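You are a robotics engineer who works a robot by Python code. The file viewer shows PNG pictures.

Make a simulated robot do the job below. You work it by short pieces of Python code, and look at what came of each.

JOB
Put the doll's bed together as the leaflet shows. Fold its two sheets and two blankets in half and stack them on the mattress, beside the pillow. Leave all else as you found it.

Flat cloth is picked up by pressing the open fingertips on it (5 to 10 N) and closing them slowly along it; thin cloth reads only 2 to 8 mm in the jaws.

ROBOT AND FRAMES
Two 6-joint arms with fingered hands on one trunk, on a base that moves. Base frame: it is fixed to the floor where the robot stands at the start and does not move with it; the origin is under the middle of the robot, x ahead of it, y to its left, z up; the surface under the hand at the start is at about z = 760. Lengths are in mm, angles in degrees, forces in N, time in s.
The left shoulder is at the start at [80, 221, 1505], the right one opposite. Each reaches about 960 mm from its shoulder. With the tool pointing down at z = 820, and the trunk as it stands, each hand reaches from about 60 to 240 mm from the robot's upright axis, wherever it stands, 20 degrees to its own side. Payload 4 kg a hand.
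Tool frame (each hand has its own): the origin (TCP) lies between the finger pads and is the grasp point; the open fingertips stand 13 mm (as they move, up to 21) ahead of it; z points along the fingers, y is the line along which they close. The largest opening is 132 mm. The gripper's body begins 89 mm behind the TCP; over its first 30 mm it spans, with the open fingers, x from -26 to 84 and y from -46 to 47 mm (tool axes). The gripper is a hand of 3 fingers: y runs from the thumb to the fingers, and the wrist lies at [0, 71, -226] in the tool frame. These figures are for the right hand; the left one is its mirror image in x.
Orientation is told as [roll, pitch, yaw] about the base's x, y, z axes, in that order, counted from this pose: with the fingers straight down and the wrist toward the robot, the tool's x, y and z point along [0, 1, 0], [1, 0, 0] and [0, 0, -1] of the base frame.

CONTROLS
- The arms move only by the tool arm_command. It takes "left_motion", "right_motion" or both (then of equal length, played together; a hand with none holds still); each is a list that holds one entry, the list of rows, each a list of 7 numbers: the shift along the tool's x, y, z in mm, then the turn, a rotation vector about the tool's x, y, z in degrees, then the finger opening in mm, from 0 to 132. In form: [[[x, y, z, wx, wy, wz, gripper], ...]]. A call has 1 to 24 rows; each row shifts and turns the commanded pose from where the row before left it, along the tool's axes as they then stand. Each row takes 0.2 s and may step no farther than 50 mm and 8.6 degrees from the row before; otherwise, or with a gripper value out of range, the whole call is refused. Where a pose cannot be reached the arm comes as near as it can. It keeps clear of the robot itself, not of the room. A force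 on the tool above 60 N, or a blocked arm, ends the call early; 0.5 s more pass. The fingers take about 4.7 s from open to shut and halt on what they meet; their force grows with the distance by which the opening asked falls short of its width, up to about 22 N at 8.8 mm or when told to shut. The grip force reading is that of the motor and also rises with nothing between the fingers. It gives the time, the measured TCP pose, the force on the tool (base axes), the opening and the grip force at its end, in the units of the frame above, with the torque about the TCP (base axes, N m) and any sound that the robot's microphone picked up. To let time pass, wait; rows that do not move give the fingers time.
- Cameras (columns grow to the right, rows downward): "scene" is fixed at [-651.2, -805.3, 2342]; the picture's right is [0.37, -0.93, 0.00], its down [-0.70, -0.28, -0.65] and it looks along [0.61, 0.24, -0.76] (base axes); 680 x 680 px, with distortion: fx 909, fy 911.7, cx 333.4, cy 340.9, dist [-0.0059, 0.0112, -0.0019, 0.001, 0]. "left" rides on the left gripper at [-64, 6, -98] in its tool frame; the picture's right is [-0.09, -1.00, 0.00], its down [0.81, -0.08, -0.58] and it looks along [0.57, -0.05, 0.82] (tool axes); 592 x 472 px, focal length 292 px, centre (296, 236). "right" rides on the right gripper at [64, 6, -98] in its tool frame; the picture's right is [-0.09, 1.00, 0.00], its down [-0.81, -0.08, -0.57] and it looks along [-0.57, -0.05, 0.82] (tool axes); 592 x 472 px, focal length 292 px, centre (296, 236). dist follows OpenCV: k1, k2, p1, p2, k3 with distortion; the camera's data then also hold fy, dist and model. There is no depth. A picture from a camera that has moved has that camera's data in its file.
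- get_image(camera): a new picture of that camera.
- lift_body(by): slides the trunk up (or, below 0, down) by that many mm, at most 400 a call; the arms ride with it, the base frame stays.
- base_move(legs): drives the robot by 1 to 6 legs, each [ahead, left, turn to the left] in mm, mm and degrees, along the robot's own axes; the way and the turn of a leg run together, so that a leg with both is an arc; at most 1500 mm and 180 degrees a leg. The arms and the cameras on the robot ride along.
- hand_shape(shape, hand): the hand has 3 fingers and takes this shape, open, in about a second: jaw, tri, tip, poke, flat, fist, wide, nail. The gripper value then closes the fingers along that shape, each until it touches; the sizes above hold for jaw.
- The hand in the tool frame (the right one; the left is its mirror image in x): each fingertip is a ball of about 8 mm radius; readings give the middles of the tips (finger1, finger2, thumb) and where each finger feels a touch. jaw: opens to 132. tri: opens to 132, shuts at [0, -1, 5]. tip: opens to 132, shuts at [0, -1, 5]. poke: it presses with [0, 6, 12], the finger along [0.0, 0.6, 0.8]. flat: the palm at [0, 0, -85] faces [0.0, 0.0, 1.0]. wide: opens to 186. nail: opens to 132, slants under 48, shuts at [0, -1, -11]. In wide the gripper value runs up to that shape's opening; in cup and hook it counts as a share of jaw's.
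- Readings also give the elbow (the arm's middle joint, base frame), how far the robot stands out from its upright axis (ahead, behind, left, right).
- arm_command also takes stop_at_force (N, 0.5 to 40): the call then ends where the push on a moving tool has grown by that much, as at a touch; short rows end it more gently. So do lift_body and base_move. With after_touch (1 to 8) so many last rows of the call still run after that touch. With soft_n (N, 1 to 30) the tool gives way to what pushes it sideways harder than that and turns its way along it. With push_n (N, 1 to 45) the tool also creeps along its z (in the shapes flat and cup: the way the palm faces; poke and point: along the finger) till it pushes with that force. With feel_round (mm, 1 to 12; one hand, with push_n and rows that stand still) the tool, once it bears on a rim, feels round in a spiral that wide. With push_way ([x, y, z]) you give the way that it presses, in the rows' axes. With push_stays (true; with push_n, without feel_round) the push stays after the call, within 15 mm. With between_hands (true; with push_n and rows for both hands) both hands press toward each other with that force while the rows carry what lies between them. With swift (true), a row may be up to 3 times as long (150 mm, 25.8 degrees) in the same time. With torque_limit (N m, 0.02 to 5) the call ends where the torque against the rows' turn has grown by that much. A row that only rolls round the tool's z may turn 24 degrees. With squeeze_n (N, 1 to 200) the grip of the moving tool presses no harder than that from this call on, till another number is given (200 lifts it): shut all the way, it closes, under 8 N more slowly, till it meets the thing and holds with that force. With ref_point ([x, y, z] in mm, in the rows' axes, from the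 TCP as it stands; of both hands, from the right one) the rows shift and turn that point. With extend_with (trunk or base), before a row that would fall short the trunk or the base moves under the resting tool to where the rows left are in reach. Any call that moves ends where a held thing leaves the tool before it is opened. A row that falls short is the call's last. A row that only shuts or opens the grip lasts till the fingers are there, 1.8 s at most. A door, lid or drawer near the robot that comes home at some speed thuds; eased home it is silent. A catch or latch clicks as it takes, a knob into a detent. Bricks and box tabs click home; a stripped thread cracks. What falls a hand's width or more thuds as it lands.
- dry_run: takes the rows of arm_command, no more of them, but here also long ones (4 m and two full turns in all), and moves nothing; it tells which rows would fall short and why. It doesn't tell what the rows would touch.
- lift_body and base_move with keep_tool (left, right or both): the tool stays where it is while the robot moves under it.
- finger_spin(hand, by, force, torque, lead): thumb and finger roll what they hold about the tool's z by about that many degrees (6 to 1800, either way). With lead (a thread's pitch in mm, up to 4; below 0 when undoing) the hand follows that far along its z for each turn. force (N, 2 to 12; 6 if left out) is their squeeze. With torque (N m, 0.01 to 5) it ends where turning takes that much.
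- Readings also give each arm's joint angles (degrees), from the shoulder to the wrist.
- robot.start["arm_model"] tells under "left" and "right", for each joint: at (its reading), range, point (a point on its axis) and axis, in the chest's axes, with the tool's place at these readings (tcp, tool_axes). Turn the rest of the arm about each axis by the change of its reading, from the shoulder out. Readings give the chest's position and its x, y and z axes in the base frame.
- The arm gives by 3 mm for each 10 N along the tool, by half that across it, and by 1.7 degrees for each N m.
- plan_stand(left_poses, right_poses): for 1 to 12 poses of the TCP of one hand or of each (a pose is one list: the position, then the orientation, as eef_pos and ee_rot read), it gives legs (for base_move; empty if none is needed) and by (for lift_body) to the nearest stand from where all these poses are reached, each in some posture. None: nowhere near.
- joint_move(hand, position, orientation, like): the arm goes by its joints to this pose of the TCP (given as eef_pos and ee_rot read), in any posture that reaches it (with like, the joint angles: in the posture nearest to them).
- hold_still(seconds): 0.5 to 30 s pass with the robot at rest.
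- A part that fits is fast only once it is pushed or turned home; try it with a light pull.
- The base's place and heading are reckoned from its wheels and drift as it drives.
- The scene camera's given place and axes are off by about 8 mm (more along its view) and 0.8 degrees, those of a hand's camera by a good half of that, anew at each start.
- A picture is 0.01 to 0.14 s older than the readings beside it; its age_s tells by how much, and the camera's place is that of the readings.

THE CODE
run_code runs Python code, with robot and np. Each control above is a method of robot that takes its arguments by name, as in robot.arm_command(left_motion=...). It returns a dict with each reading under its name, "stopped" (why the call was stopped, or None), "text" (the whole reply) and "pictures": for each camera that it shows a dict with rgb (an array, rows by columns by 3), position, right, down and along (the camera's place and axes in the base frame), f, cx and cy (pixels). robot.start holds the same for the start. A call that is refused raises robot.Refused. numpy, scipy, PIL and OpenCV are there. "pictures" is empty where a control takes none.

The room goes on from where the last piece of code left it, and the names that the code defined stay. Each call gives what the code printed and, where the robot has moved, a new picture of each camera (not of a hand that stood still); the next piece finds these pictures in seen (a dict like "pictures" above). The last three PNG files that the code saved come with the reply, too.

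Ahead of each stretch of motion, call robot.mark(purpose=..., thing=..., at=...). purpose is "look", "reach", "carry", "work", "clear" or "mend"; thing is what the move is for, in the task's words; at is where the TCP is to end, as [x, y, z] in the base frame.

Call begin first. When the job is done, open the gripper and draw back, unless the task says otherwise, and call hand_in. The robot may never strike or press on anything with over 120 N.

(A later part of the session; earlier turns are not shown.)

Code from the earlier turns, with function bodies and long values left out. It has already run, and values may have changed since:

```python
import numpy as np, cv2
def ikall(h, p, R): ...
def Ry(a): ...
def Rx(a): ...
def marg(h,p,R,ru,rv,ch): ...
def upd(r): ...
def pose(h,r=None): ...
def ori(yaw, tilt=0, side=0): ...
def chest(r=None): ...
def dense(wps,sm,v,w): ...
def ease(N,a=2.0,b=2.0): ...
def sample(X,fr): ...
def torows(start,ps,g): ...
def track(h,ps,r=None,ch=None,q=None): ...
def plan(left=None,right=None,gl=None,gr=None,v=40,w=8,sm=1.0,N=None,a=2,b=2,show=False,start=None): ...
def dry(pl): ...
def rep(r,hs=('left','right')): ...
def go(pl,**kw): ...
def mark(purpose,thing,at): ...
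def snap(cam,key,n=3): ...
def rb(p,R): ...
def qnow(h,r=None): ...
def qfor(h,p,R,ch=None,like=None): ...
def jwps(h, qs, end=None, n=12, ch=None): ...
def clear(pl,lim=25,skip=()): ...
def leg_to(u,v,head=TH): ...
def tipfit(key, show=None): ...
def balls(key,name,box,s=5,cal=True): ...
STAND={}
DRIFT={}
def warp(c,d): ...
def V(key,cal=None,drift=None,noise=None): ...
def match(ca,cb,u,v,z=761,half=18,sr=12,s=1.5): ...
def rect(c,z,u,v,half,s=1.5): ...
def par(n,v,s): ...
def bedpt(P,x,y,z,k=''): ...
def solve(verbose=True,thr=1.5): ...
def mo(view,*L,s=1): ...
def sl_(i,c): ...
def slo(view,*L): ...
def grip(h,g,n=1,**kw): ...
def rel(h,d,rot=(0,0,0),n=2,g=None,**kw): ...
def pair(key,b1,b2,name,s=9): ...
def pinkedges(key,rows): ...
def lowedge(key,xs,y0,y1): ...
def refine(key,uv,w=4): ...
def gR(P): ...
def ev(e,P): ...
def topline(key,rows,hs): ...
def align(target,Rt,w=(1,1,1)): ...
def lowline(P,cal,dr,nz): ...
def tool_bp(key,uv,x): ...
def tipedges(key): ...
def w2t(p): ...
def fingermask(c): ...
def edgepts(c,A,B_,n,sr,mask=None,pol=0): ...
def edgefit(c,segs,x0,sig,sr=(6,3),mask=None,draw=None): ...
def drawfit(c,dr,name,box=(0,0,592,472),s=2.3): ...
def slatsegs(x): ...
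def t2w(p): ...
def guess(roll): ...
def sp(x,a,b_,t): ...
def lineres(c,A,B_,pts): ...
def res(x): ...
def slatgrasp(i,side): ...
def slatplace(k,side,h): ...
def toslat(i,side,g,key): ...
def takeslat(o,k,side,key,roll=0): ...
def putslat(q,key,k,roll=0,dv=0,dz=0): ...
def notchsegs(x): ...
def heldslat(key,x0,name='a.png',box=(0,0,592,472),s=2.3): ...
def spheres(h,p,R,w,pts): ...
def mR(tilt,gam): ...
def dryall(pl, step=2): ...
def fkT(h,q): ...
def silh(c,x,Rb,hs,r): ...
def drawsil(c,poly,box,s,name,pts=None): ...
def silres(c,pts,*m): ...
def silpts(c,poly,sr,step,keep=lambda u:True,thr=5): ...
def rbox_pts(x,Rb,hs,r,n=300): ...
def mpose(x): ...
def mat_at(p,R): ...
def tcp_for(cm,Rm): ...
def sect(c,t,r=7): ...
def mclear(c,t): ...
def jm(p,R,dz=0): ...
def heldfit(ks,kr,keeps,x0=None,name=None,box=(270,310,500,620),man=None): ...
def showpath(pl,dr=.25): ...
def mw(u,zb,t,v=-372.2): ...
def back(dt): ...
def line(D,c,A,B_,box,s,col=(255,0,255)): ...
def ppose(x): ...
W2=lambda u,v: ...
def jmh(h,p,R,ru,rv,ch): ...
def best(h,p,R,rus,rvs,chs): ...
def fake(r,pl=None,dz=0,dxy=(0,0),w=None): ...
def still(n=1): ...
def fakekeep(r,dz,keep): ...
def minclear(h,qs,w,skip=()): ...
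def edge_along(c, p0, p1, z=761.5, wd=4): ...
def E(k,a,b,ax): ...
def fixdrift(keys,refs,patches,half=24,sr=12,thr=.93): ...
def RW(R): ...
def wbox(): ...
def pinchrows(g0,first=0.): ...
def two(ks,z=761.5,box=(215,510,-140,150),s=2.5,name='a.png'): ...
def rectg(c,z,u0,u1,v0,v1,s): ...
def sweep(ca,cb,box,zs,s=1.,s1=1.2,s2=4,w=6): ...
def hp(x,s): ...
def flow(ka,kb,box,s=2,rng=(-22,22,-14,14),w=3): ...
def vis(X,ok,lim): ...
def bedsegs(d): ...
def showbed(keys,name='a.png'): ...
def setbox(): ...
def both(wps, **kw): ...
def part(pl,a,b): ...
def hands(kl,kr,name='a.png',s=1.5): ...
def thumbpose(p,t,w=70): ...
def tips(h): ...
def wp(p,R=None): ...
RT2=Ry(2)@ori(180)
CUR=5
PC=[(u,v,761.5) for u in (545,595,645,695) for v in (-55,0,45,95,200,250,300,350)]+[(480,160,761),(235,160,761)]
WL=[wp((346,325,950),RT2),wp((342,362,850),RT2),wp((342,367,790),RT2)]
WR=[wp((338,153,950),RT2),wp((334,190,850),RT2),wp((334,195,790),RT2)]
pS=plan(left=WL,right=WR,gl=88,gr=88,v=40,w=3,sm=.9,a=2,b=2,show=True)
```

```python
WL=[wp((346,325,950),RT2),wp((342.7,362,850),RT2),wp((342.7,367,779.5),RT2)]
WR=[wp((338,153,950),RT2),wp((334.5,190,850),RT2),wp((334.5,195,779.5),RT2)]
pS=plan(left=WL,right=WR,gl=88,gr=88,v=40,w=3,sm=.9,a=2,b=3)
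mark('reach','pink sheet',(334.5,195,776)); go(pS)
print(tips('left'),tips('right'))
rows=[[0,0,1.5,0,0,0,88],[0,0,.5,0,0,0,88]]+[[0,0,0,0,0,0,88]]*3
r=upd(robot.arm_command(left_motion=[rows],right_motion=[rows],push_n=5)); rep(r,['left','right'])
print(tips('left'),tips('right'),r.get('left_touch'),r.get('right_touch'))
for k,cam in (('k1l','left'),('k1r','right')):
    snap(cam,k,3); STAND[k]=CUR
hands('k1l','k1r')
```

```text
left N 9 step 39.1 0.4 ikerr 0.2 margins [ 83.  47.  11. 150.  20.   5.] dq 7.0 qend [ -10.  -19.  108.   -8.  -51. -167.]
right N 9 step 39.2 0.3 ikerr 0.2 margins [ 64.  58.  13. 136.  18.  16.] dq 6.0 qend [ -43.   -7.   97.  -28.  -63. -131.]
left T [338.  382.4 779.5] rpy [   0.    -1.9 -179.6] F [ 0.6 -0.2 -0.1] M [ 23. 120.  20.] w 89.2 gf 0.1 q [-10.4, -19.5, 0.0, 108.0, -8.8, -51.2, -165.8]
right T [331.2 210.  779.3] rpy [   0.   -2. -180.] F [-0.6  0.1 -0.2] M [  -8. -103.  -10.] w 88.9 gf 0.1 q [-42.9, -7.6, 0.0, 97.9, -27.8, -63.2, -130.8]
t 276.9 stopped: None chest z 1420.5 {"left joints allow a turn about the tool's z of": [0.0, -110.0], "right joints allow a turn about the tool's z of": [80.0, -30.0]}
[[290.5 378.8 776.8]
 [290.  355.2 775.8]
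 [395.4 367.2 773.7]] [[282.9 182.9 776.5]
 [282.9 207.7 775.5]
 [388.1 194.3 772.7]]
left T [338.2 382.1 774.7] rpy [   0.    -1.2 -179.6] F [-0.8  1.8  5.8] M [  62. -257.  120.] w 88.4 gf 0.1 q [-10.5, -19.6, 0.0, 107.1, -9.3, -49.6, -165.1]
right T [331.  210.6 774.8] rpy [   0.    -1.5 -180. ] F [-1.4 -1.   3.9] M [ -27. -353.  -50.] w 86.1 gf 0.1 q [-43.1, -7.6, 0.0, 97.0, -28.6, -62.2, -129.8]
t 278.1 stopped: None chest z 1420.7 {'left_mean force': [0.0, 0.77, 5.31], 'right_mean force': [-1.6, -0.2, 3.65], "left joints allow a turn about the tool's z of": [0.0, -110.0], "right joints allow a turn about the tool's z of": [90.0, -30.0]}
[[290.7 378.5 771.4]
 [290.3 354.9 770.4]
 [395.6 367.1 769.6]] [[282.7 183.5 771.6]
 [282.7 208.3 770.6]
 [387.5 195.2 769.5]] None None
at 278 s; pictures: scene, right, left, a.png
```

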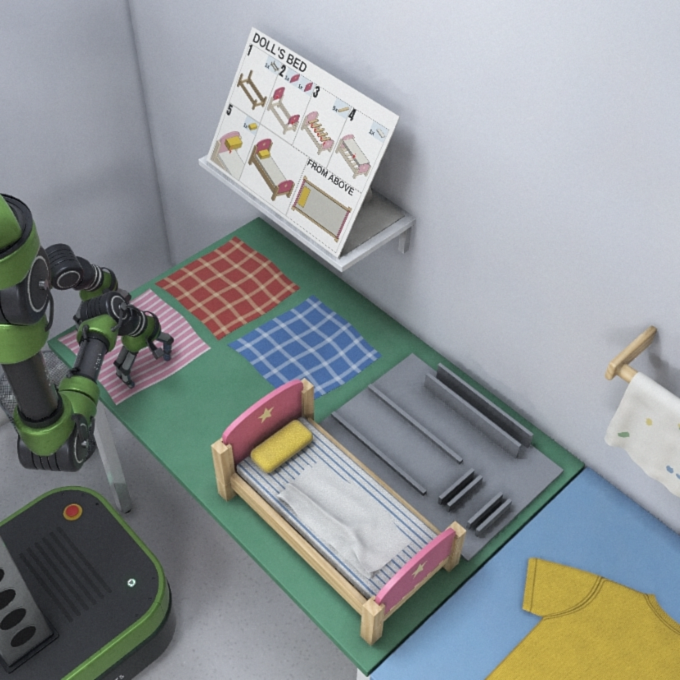

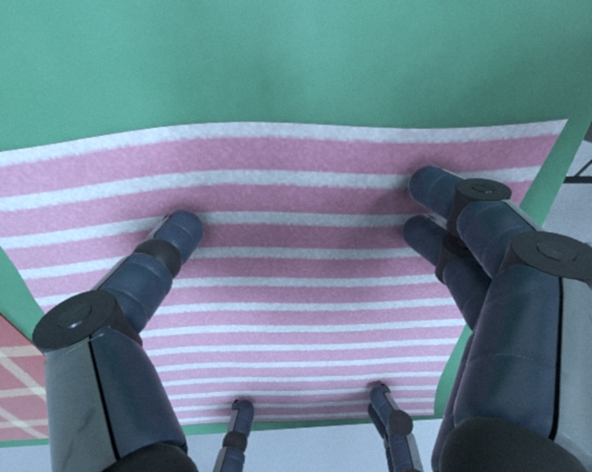

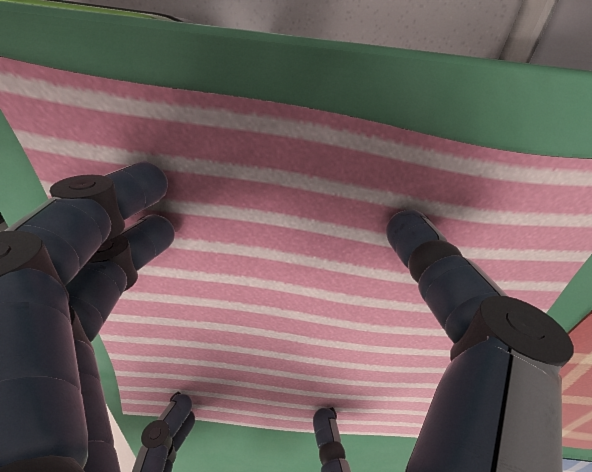

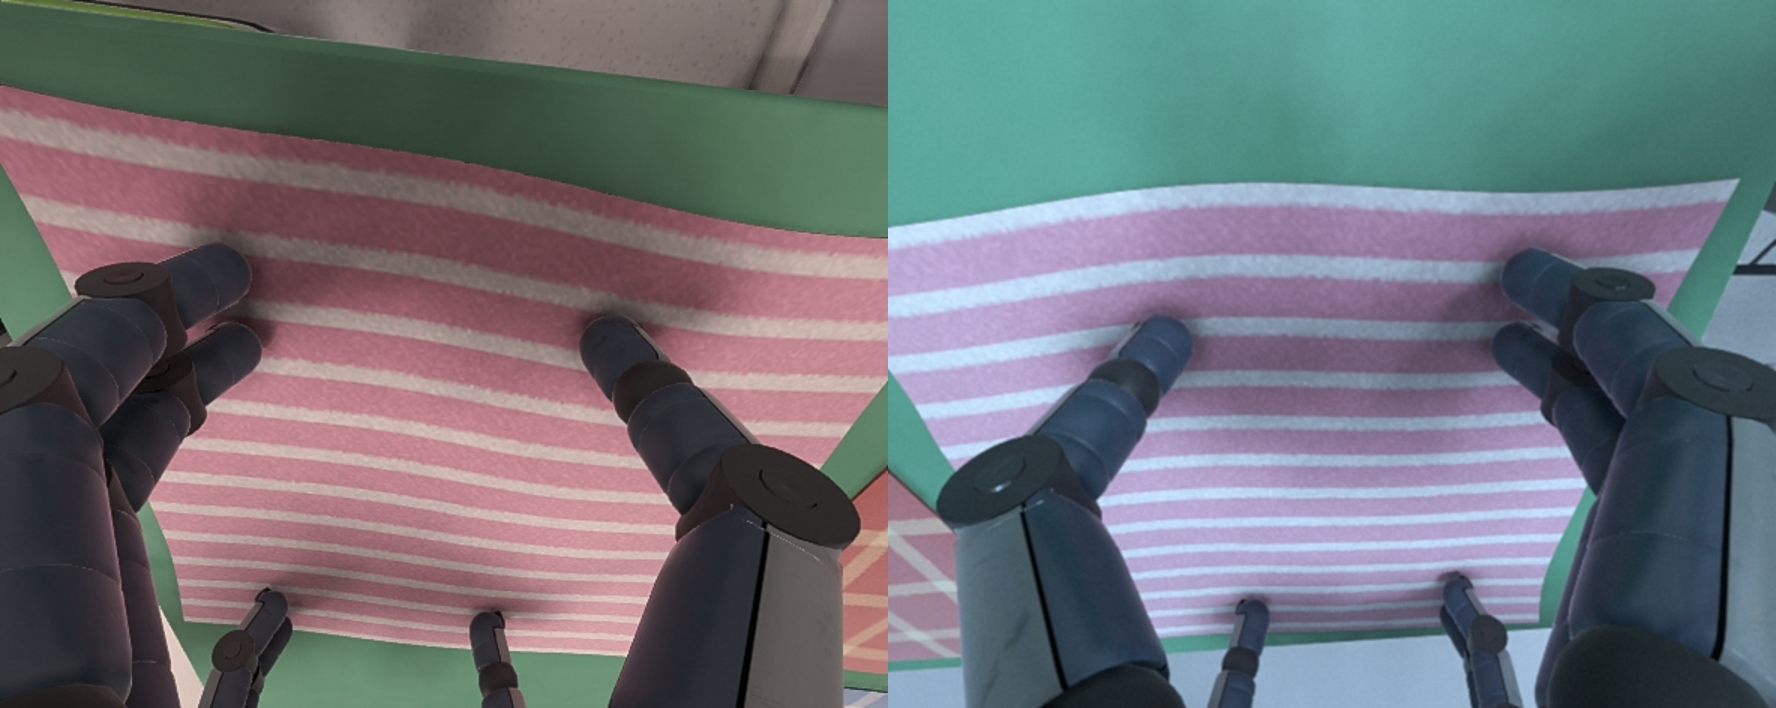

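```python
mark('work','pink sheet',(334.5,195,775))
grip(['left','right'],48,1)
print(tips('left'),tips('right'))
for k,cam in (('k2l','left'),('k2r','right')):
    snap(cam,k,3); STAND[k]=CUR
hands('k2l','k2r'); two(['k2l','k2r'],z=761.5,box=(215,510,135,430),s=3,name='b.png')
```

```text
left T [340.4 382.  775.3] rpy [   0.    -1.2 -179.6] F [ 2.7 -0.1  5.3] M [  44. -243.   20.] w 48.6 gf 0.1 q [-10.4, -19.5, 0.0, 107.1, -9.1, -49.7, -165.4]
right T [333.1 211.2 775.5] rpy [  -0.1   -1.3 -180. ] F [ 2.8 -0.5  5. ] M [  48. -373.  -10.] w 47.6 gf 0.0 q [-43.1, -7.5, 0.0, 97.0, -28.6, -62.1, -129.9]
t 280.4 stopped: None chest z 1420.7 {'left_mean force': [1.92, -0.88, 4.33], 'left_touch': [None, None, [1.1, -37.3, 15.2]], 'right_mean force': [1.65, -1.26, 4.6], "left joints allow a turn about the tool's z of": [0.0, -110.0], "right joints allow a turn about the tool's z of": [90.0, -30.0]}
[[[-11.4, 31.6, 5.1], [12.1, 31.8, 4.5], [0.3, -35.5, 4.4]], [[11.5, 31.1, 5.8], [-12.1, 31.1, 4.8], [1.0, -32.8, 4.0]]]
[[313.  378.2 770.9]
 [312.9 354.7 771.5]
 [380.2 366.7 770.2]] [[305.8 184.7 770.4]
 [305.9 208.3 771.4]
 [369.8 195.1 770.8]]
at 280 s; pictures: scene, right, left, a.png, b.png
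```

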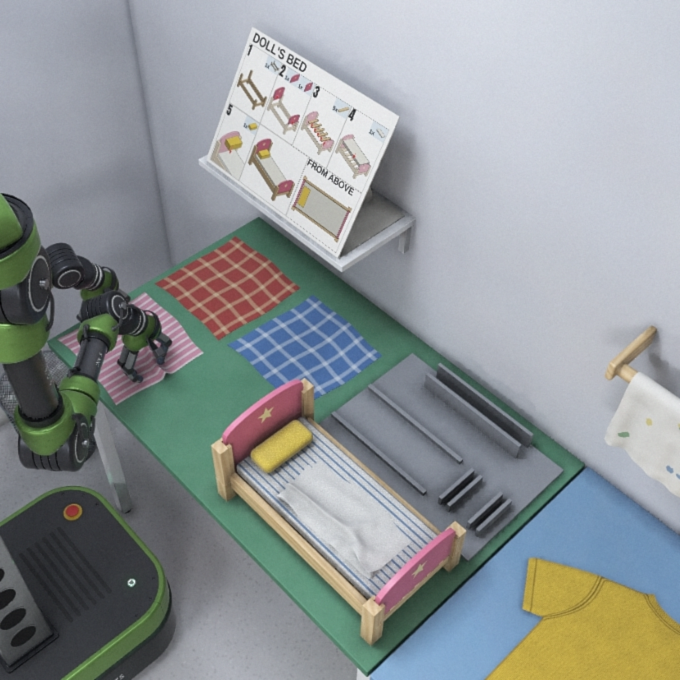

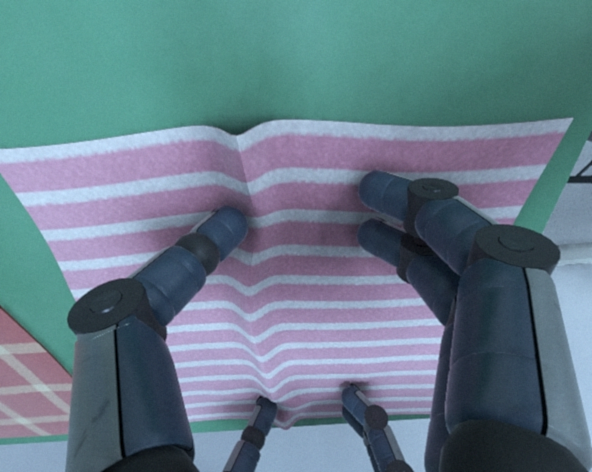

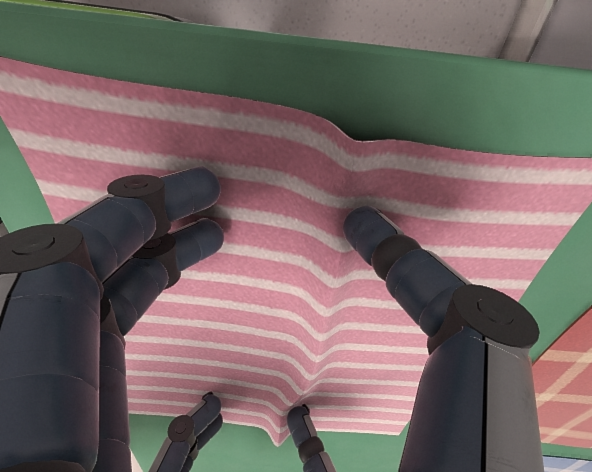

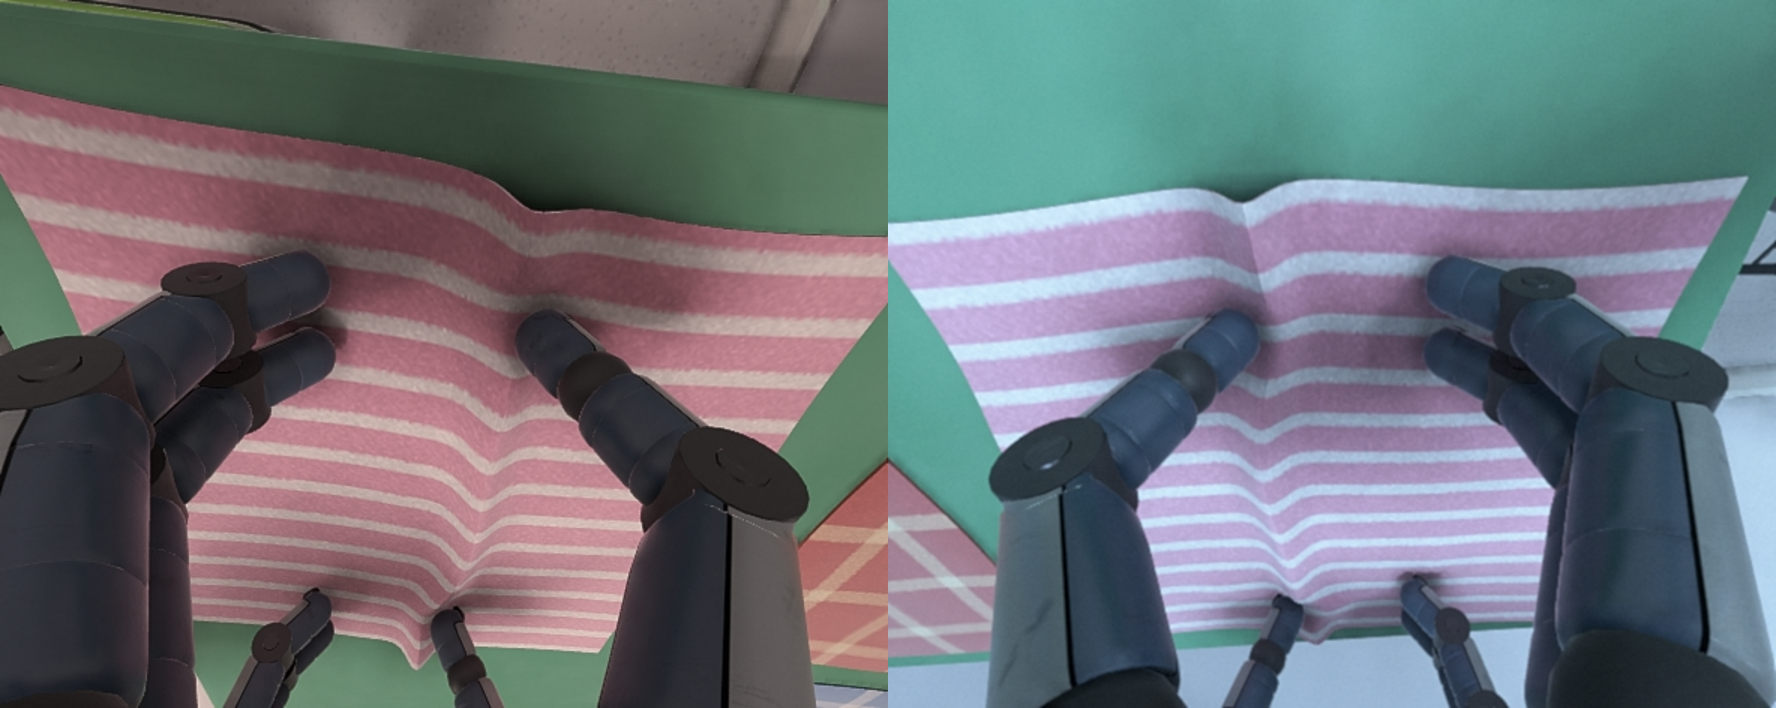

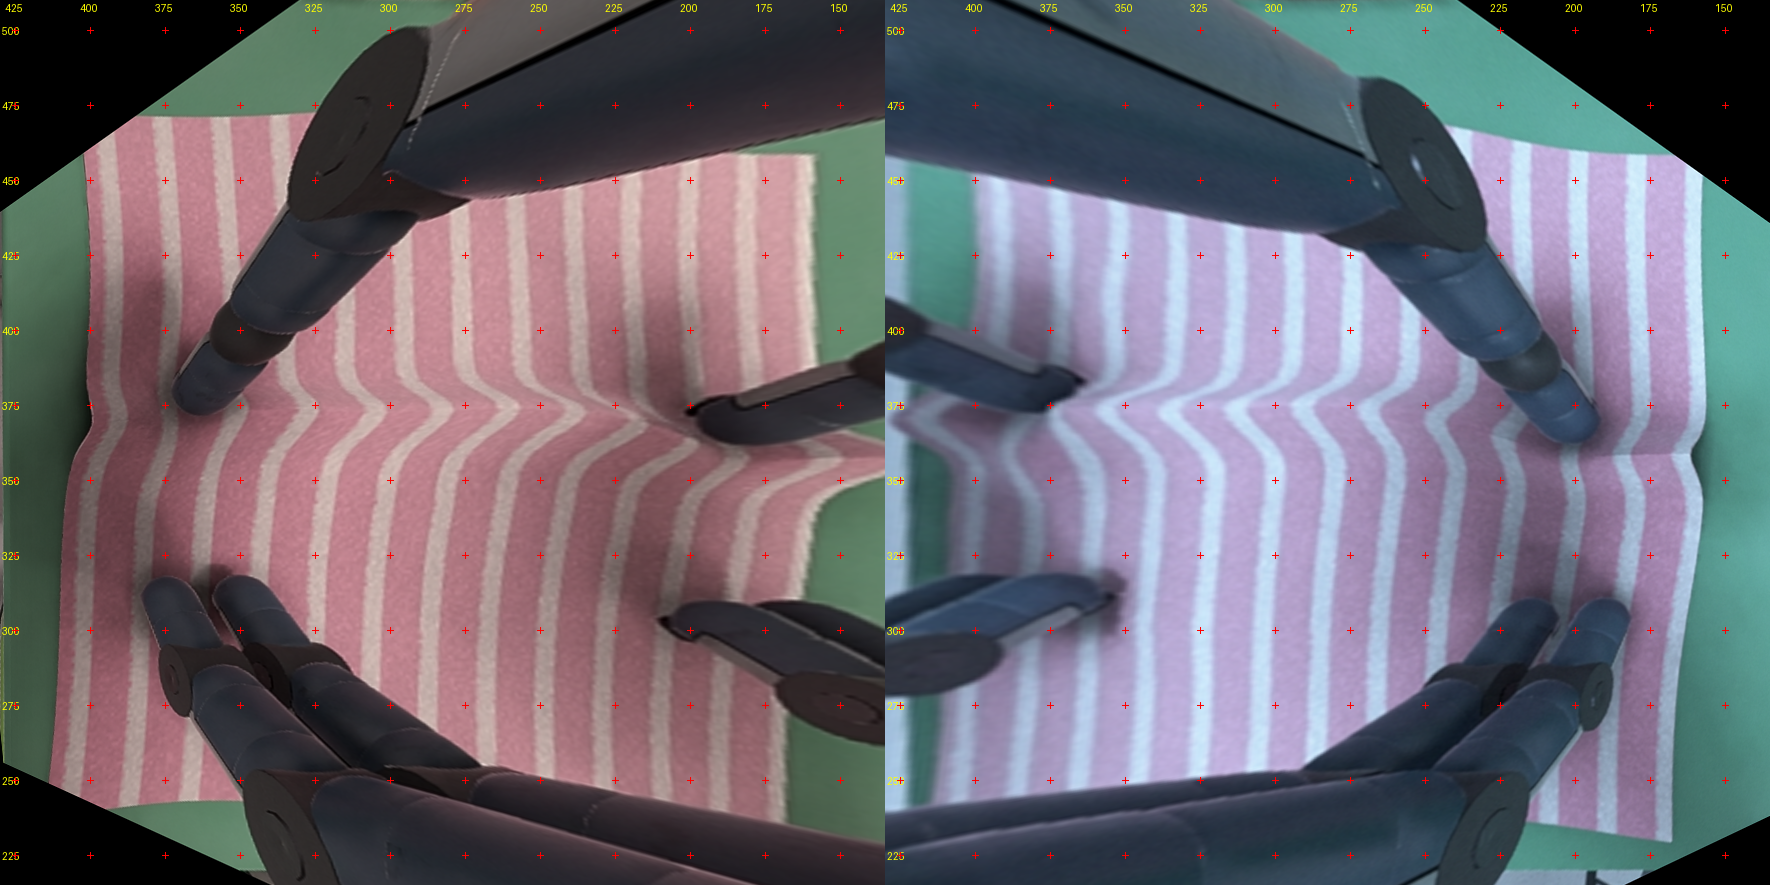

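```python
grip(['left','right'],0,1)
print(tips('left'),tips('right'))
for k,cam in (('k3l','left'),('k3r','right')):
    snap(cam,k,3); STAND[k]=CUR
hands('k3l','k3r'); two(['k3l','k3r'],z=761.5,box=(215,510,135,430),s=3,name='b.png')
```

```text
left T [338.1 382.3 773.2] rpy [   0.    -1.8 -179.6] F [ 0.9 -0.6  1.4] M [ 23. 142. -10.] w 9.9 gf 21.9 q [-10.4, -19.4, 0.0, 106.8, -8.9, -50.1, -165.6]
right T [331.  211.1 774.1] rpy [  -0.1   -1.9 -179.9] F [-0.2  0.1  2.1] M [  53. -141.    0.] w 8.6 gf 21.4 q [-43.0, -7.5, 0.0, 96.9, -28.1, -62.3, -130.2]
t 284.4 stopped: None chest z 1420.6 {'left_mean force': [1.01, -0.85, 3.85], 'right_mean force': [0.83, -0.45, 4.59], "left joints allow a turn about the tool's z of": [0.0, -110.0], "right joints allow a turn about the tool's z of": [90.0, -30.0]}
[[[-11.8, -5.6, 2.1], [11.5, -6.6, 1.9], [-0.1, -21.6, 1.6]], [[12.4, -6.5, 2.2], [-11.3, -5.2, 1.9], [-0.1, -21.1, 2.0]]]
[[347.9 379.  770.9]
 [349.  355.7 771.1]
 [364.  367.3 770.9]] [[341.4 183.6 771.7]
 [340.1 207.3 772. ]
 [356.  196.1 771.4]]
at 284 s; pictures: scene, right, left, a.png, b.png
```

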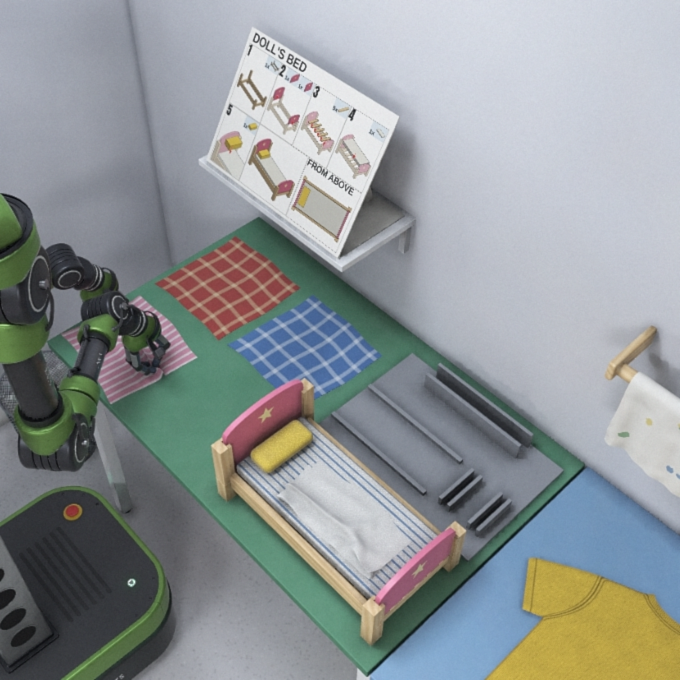

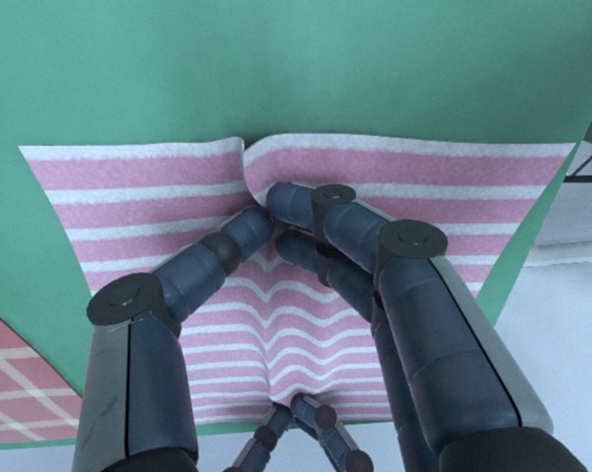

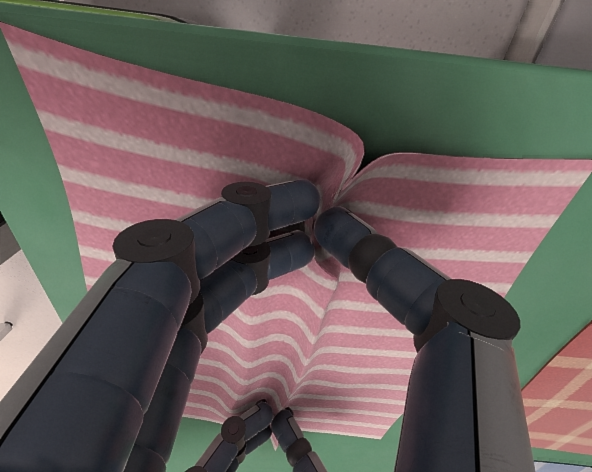

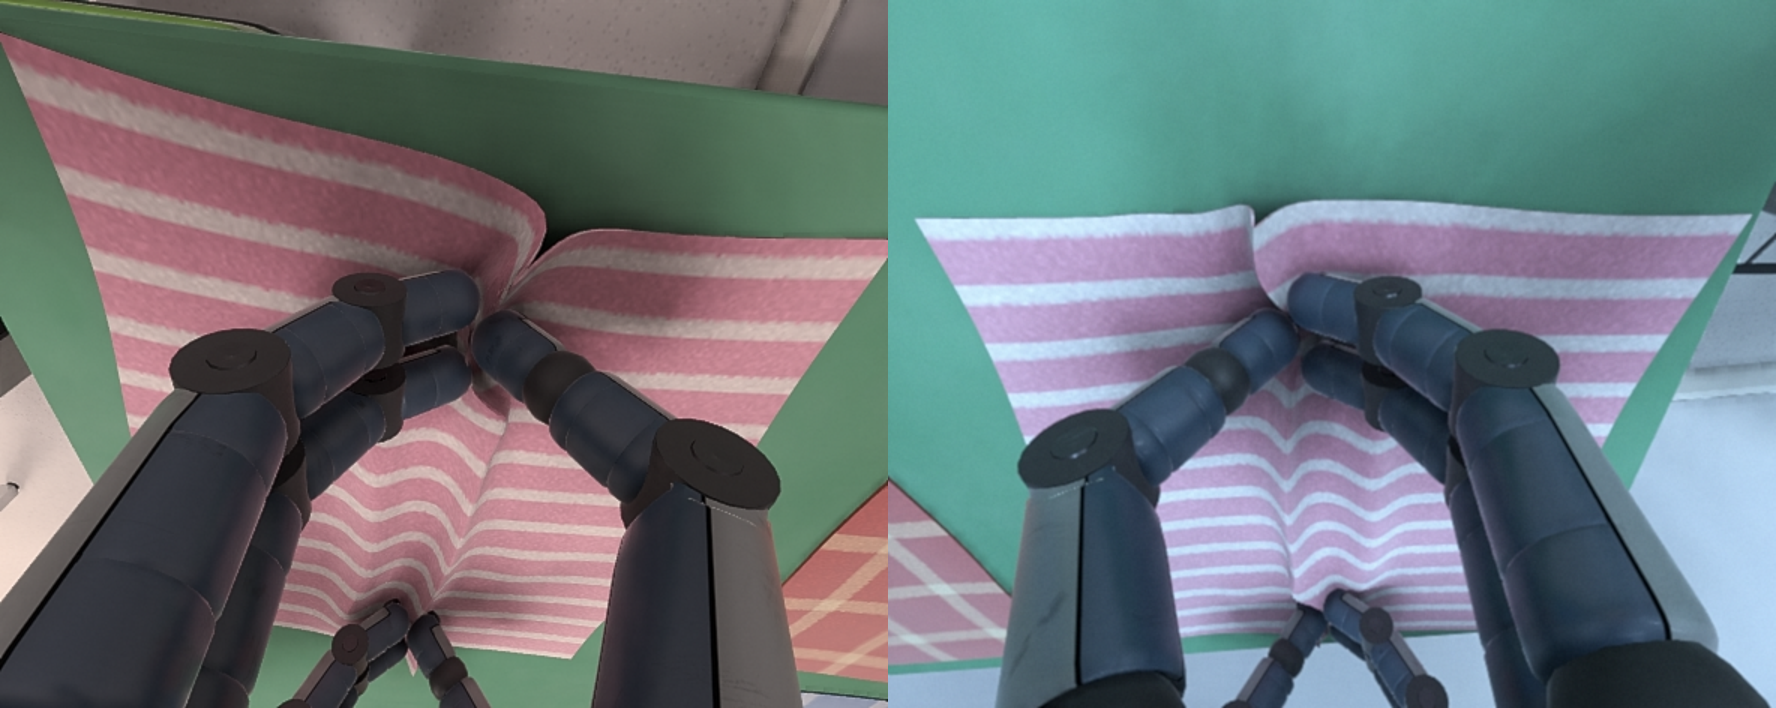

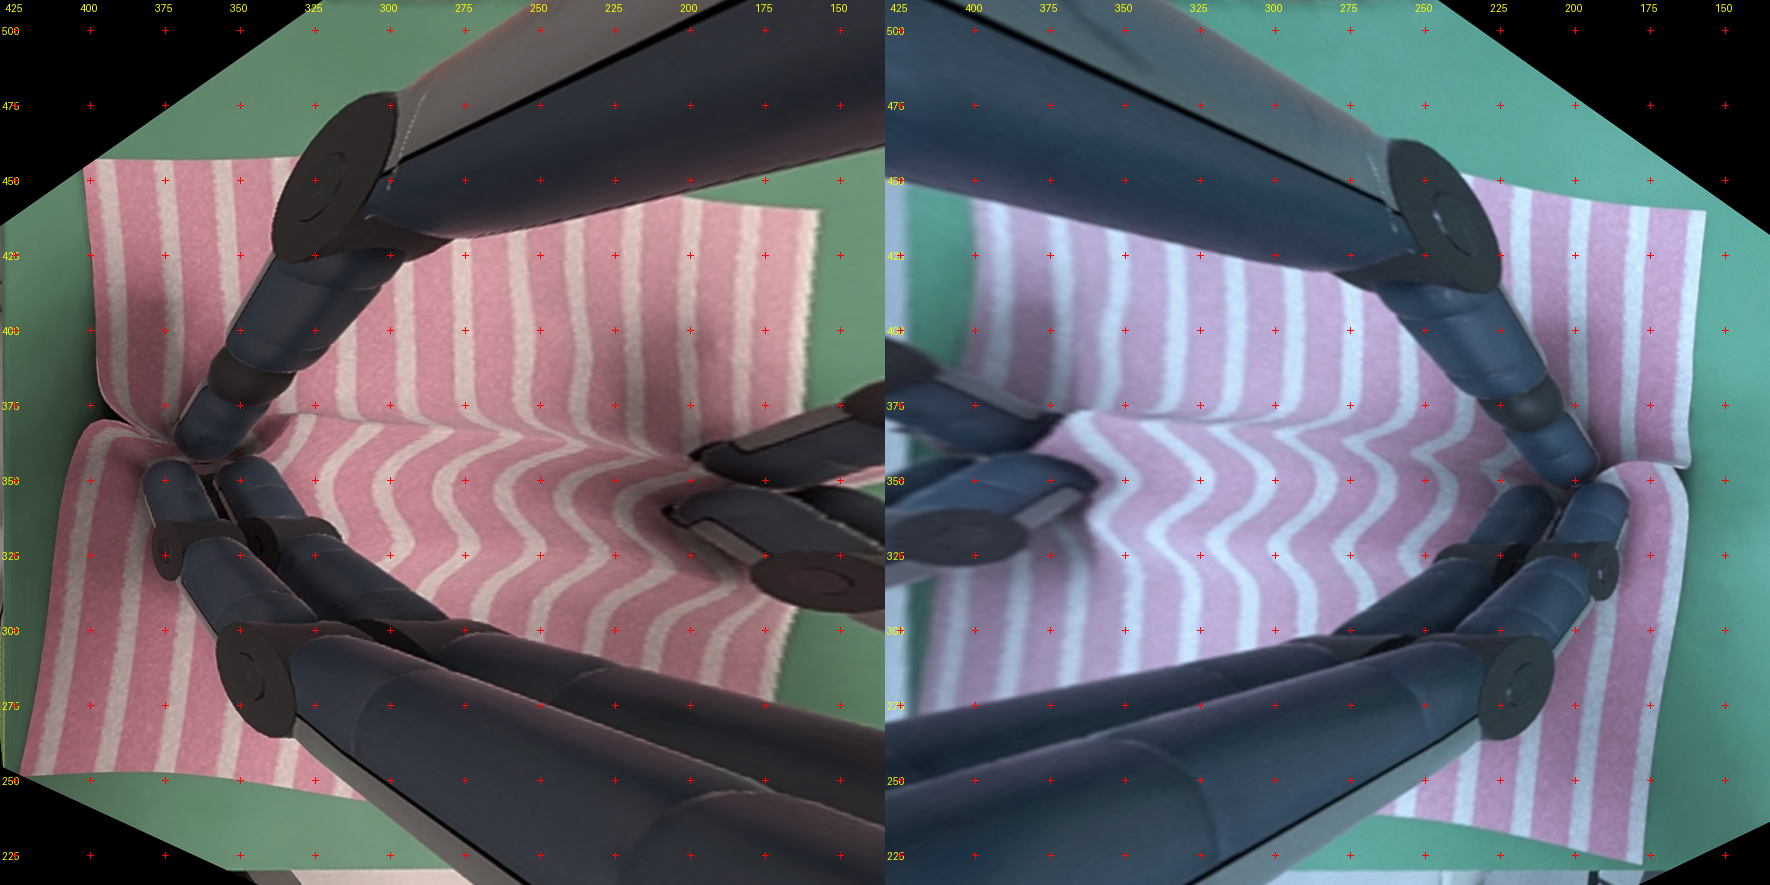

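```python
RP2=Ry(-2)@ori(180)
WR=[wp((335.5,195.5,778),RT2),wp((341,195.5,778),RP2)]
pS=plan(right=WR,gr=37,N=6,sm=.5,a=1,b=1)
print(np.round(pS['right']['rows'],1).tolist())
mark('mend','pink sheet',(341,195.5,775)); go(pS)
print(tips('right'))
for k,cam in (('k4l','left'),('k4r','right')):
    snap(cam,k,3); STAND[k]=CUR
hands('k4l','k4r'); two(['k4l','k4r'],z=761.5,box=(215,510,135,430),s=3,name='b.png')
```

```text
right N 6 step 2.1 1.0 ikerr 0.1 margins [ 63.  58.  50. 132.  53.  41.] dq 1.0 qend [ -44.   -8.   97.  -32.  -60. -128.]
[[0.2, -0.4, -1.4, 0.2, 0.0, -0.0, 37.0], [0.2, -1.0, -1.9, 0.5, 0.0, -0.0, 37.0], [0.1, -1.2, -0.6, 0.8, 0.0, -0.0, 37.0], [0.0, -1.3, -0.1, 0.9, 0.0, -0.0, 37.0], [0.0, -1.3, 0.0, 1.0, 0.0, -0.0, 37.0], [0.0, -0.7, 0.0, 0.5, 0.0, -0.0, 37.0]]
right T [336.5 210.1 777.6] rpy [   0.4    1.7 -180. ] F [-0.6  0.4  1.6] M [-52. -79. -30.] w 38.2 gf 0.1 q [-44.1, -8.4, 0.0, 97.5, -32.1, -60.8, -127.6]
t 286.1 stopped: None chest z 1420.7 {"right joints allow a turn about the tool's z of": [90.0, -30.0]}
[[311.6 183.  772.4]
 [313.  207.5 771.6]
 [367.4 195.  774.7]]
at 286 s; pictures: scene, right, a.png, b.png
```

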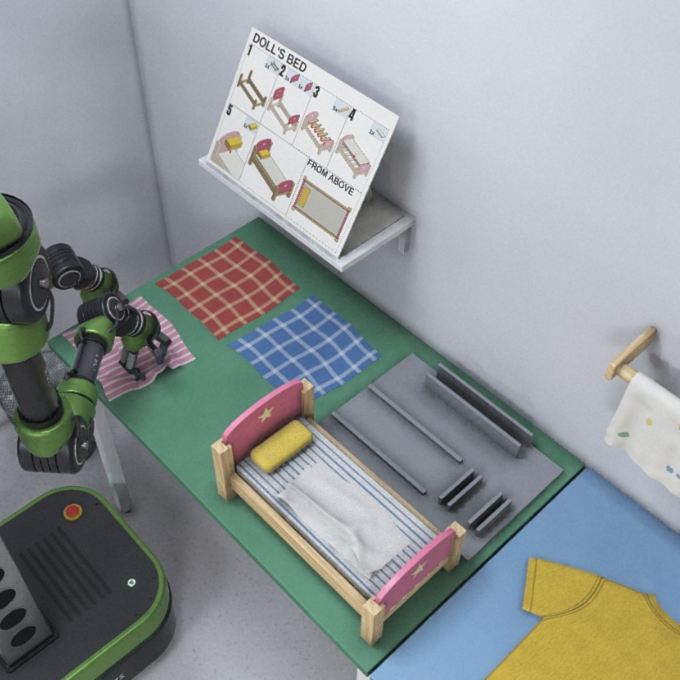

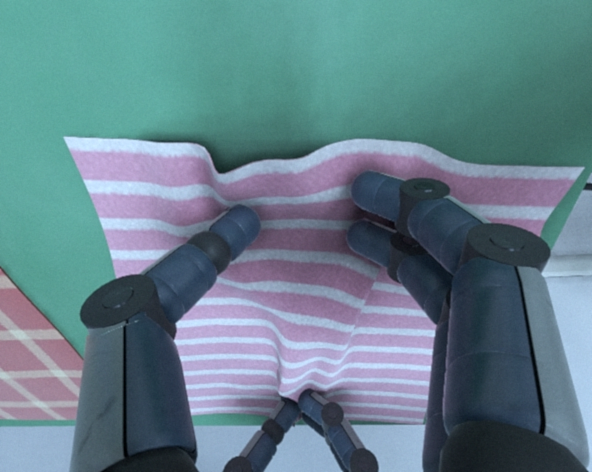

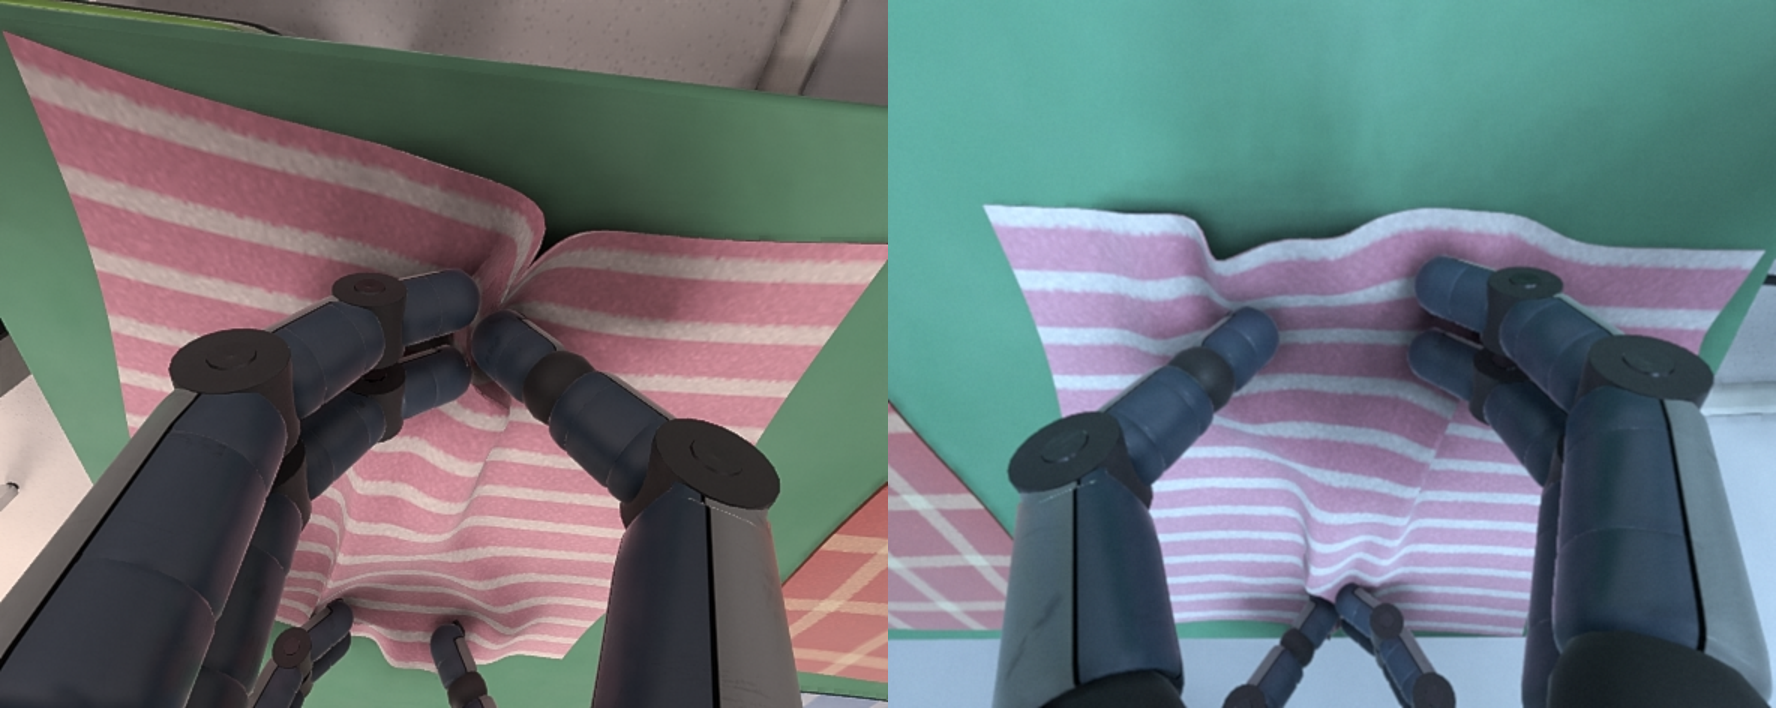

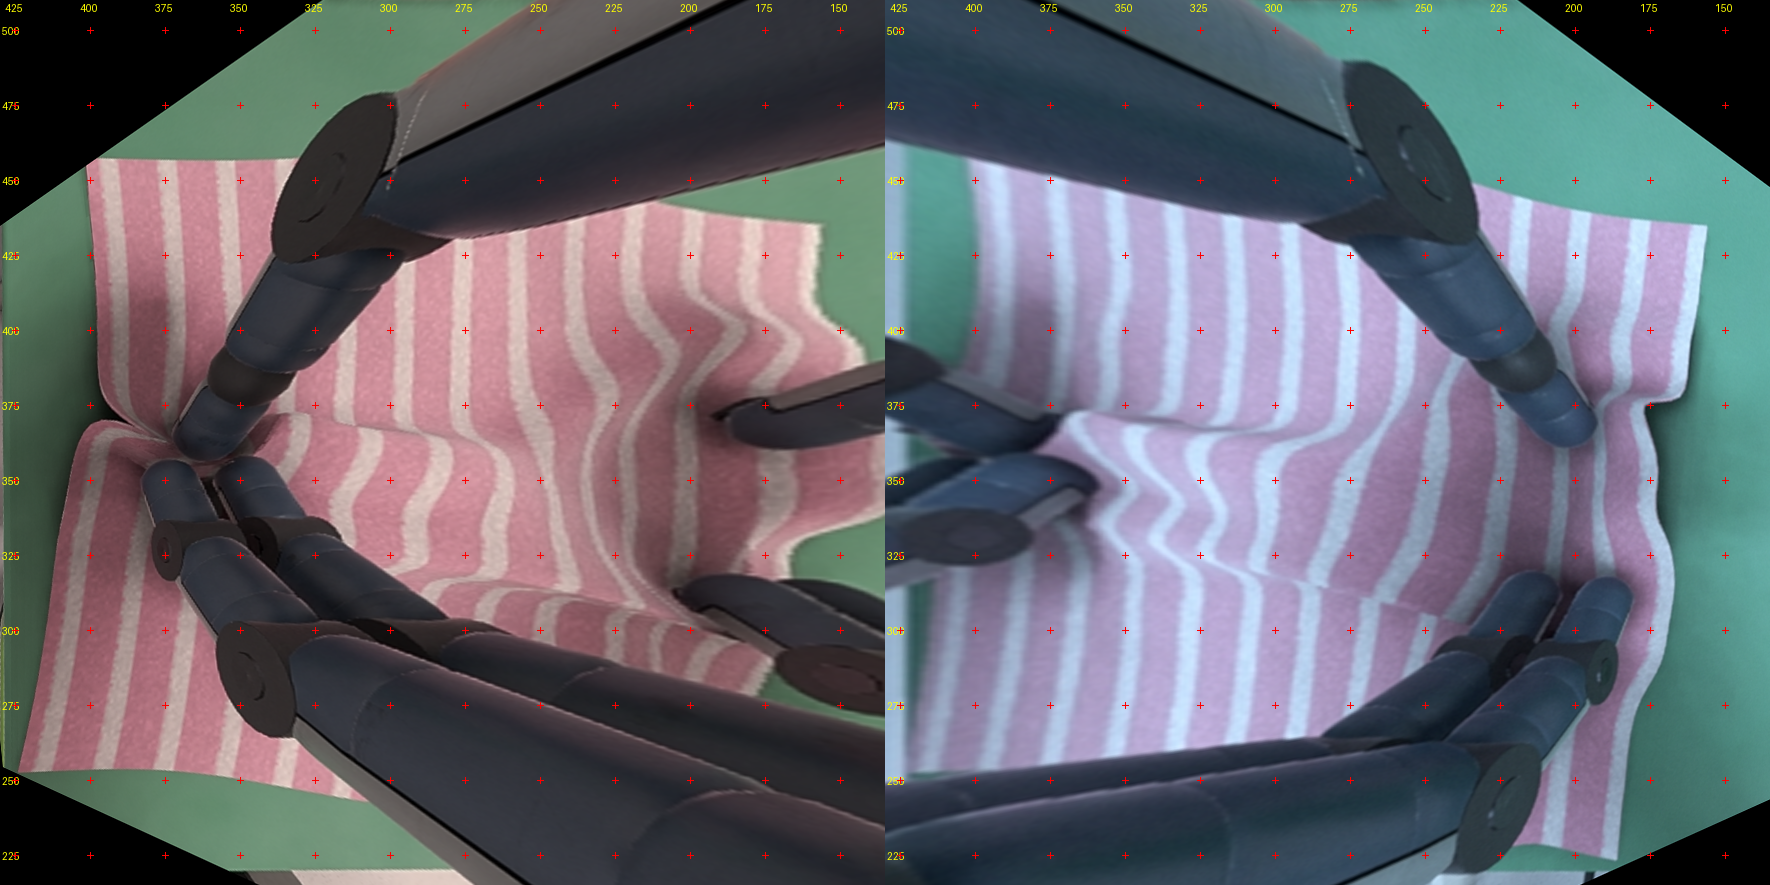

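```python
WR=[wp((339,195.5,796),RP2)]
pS=plan(right=WR,gr=56,N=4,sm=.5,a=1,b=1)
mark('mend','pink sheet',(339,195.5,796)); go(pS)
print(tips('right'))
for k,cam in (('k5l','left'),('k5r','right')):
    snap(cam,k,3); STAND[k]=CUR
hands('k5l','k5r'); two(['k5l','k5r'],z=761.5,box=(215,510,135,430),s=3,name='b.png')
```

```text
right N 4 step 6.2 0.2 ikerr 0.1 margins [ 63.  57.  46. 132.  52.  43.] dq 1.0 qend [ -44.   -9.  101.  -31.  -63. -129.]
right T [335.  210.2 795.1] rpy [   0.     1.9 -180. ] F [-1.  -0.  -0.5] M [ -11. -170.  -20.] w 56.7 gf 0.1 q [-44.3, -9.0, 0.0, 101.1, -31.4, -62.9, -128.9]
t 287.4 stopped: None chest z 1420.6 {"right joints allow a turn about the tool's z of": [80.0, -30.0]}
[[302.2 182.7 789.3]
 [303.2 207.1 788.8]
 [376.8 195.2 792.3]]
at 287 s; pictures: scene, right, a.png, b.png
```

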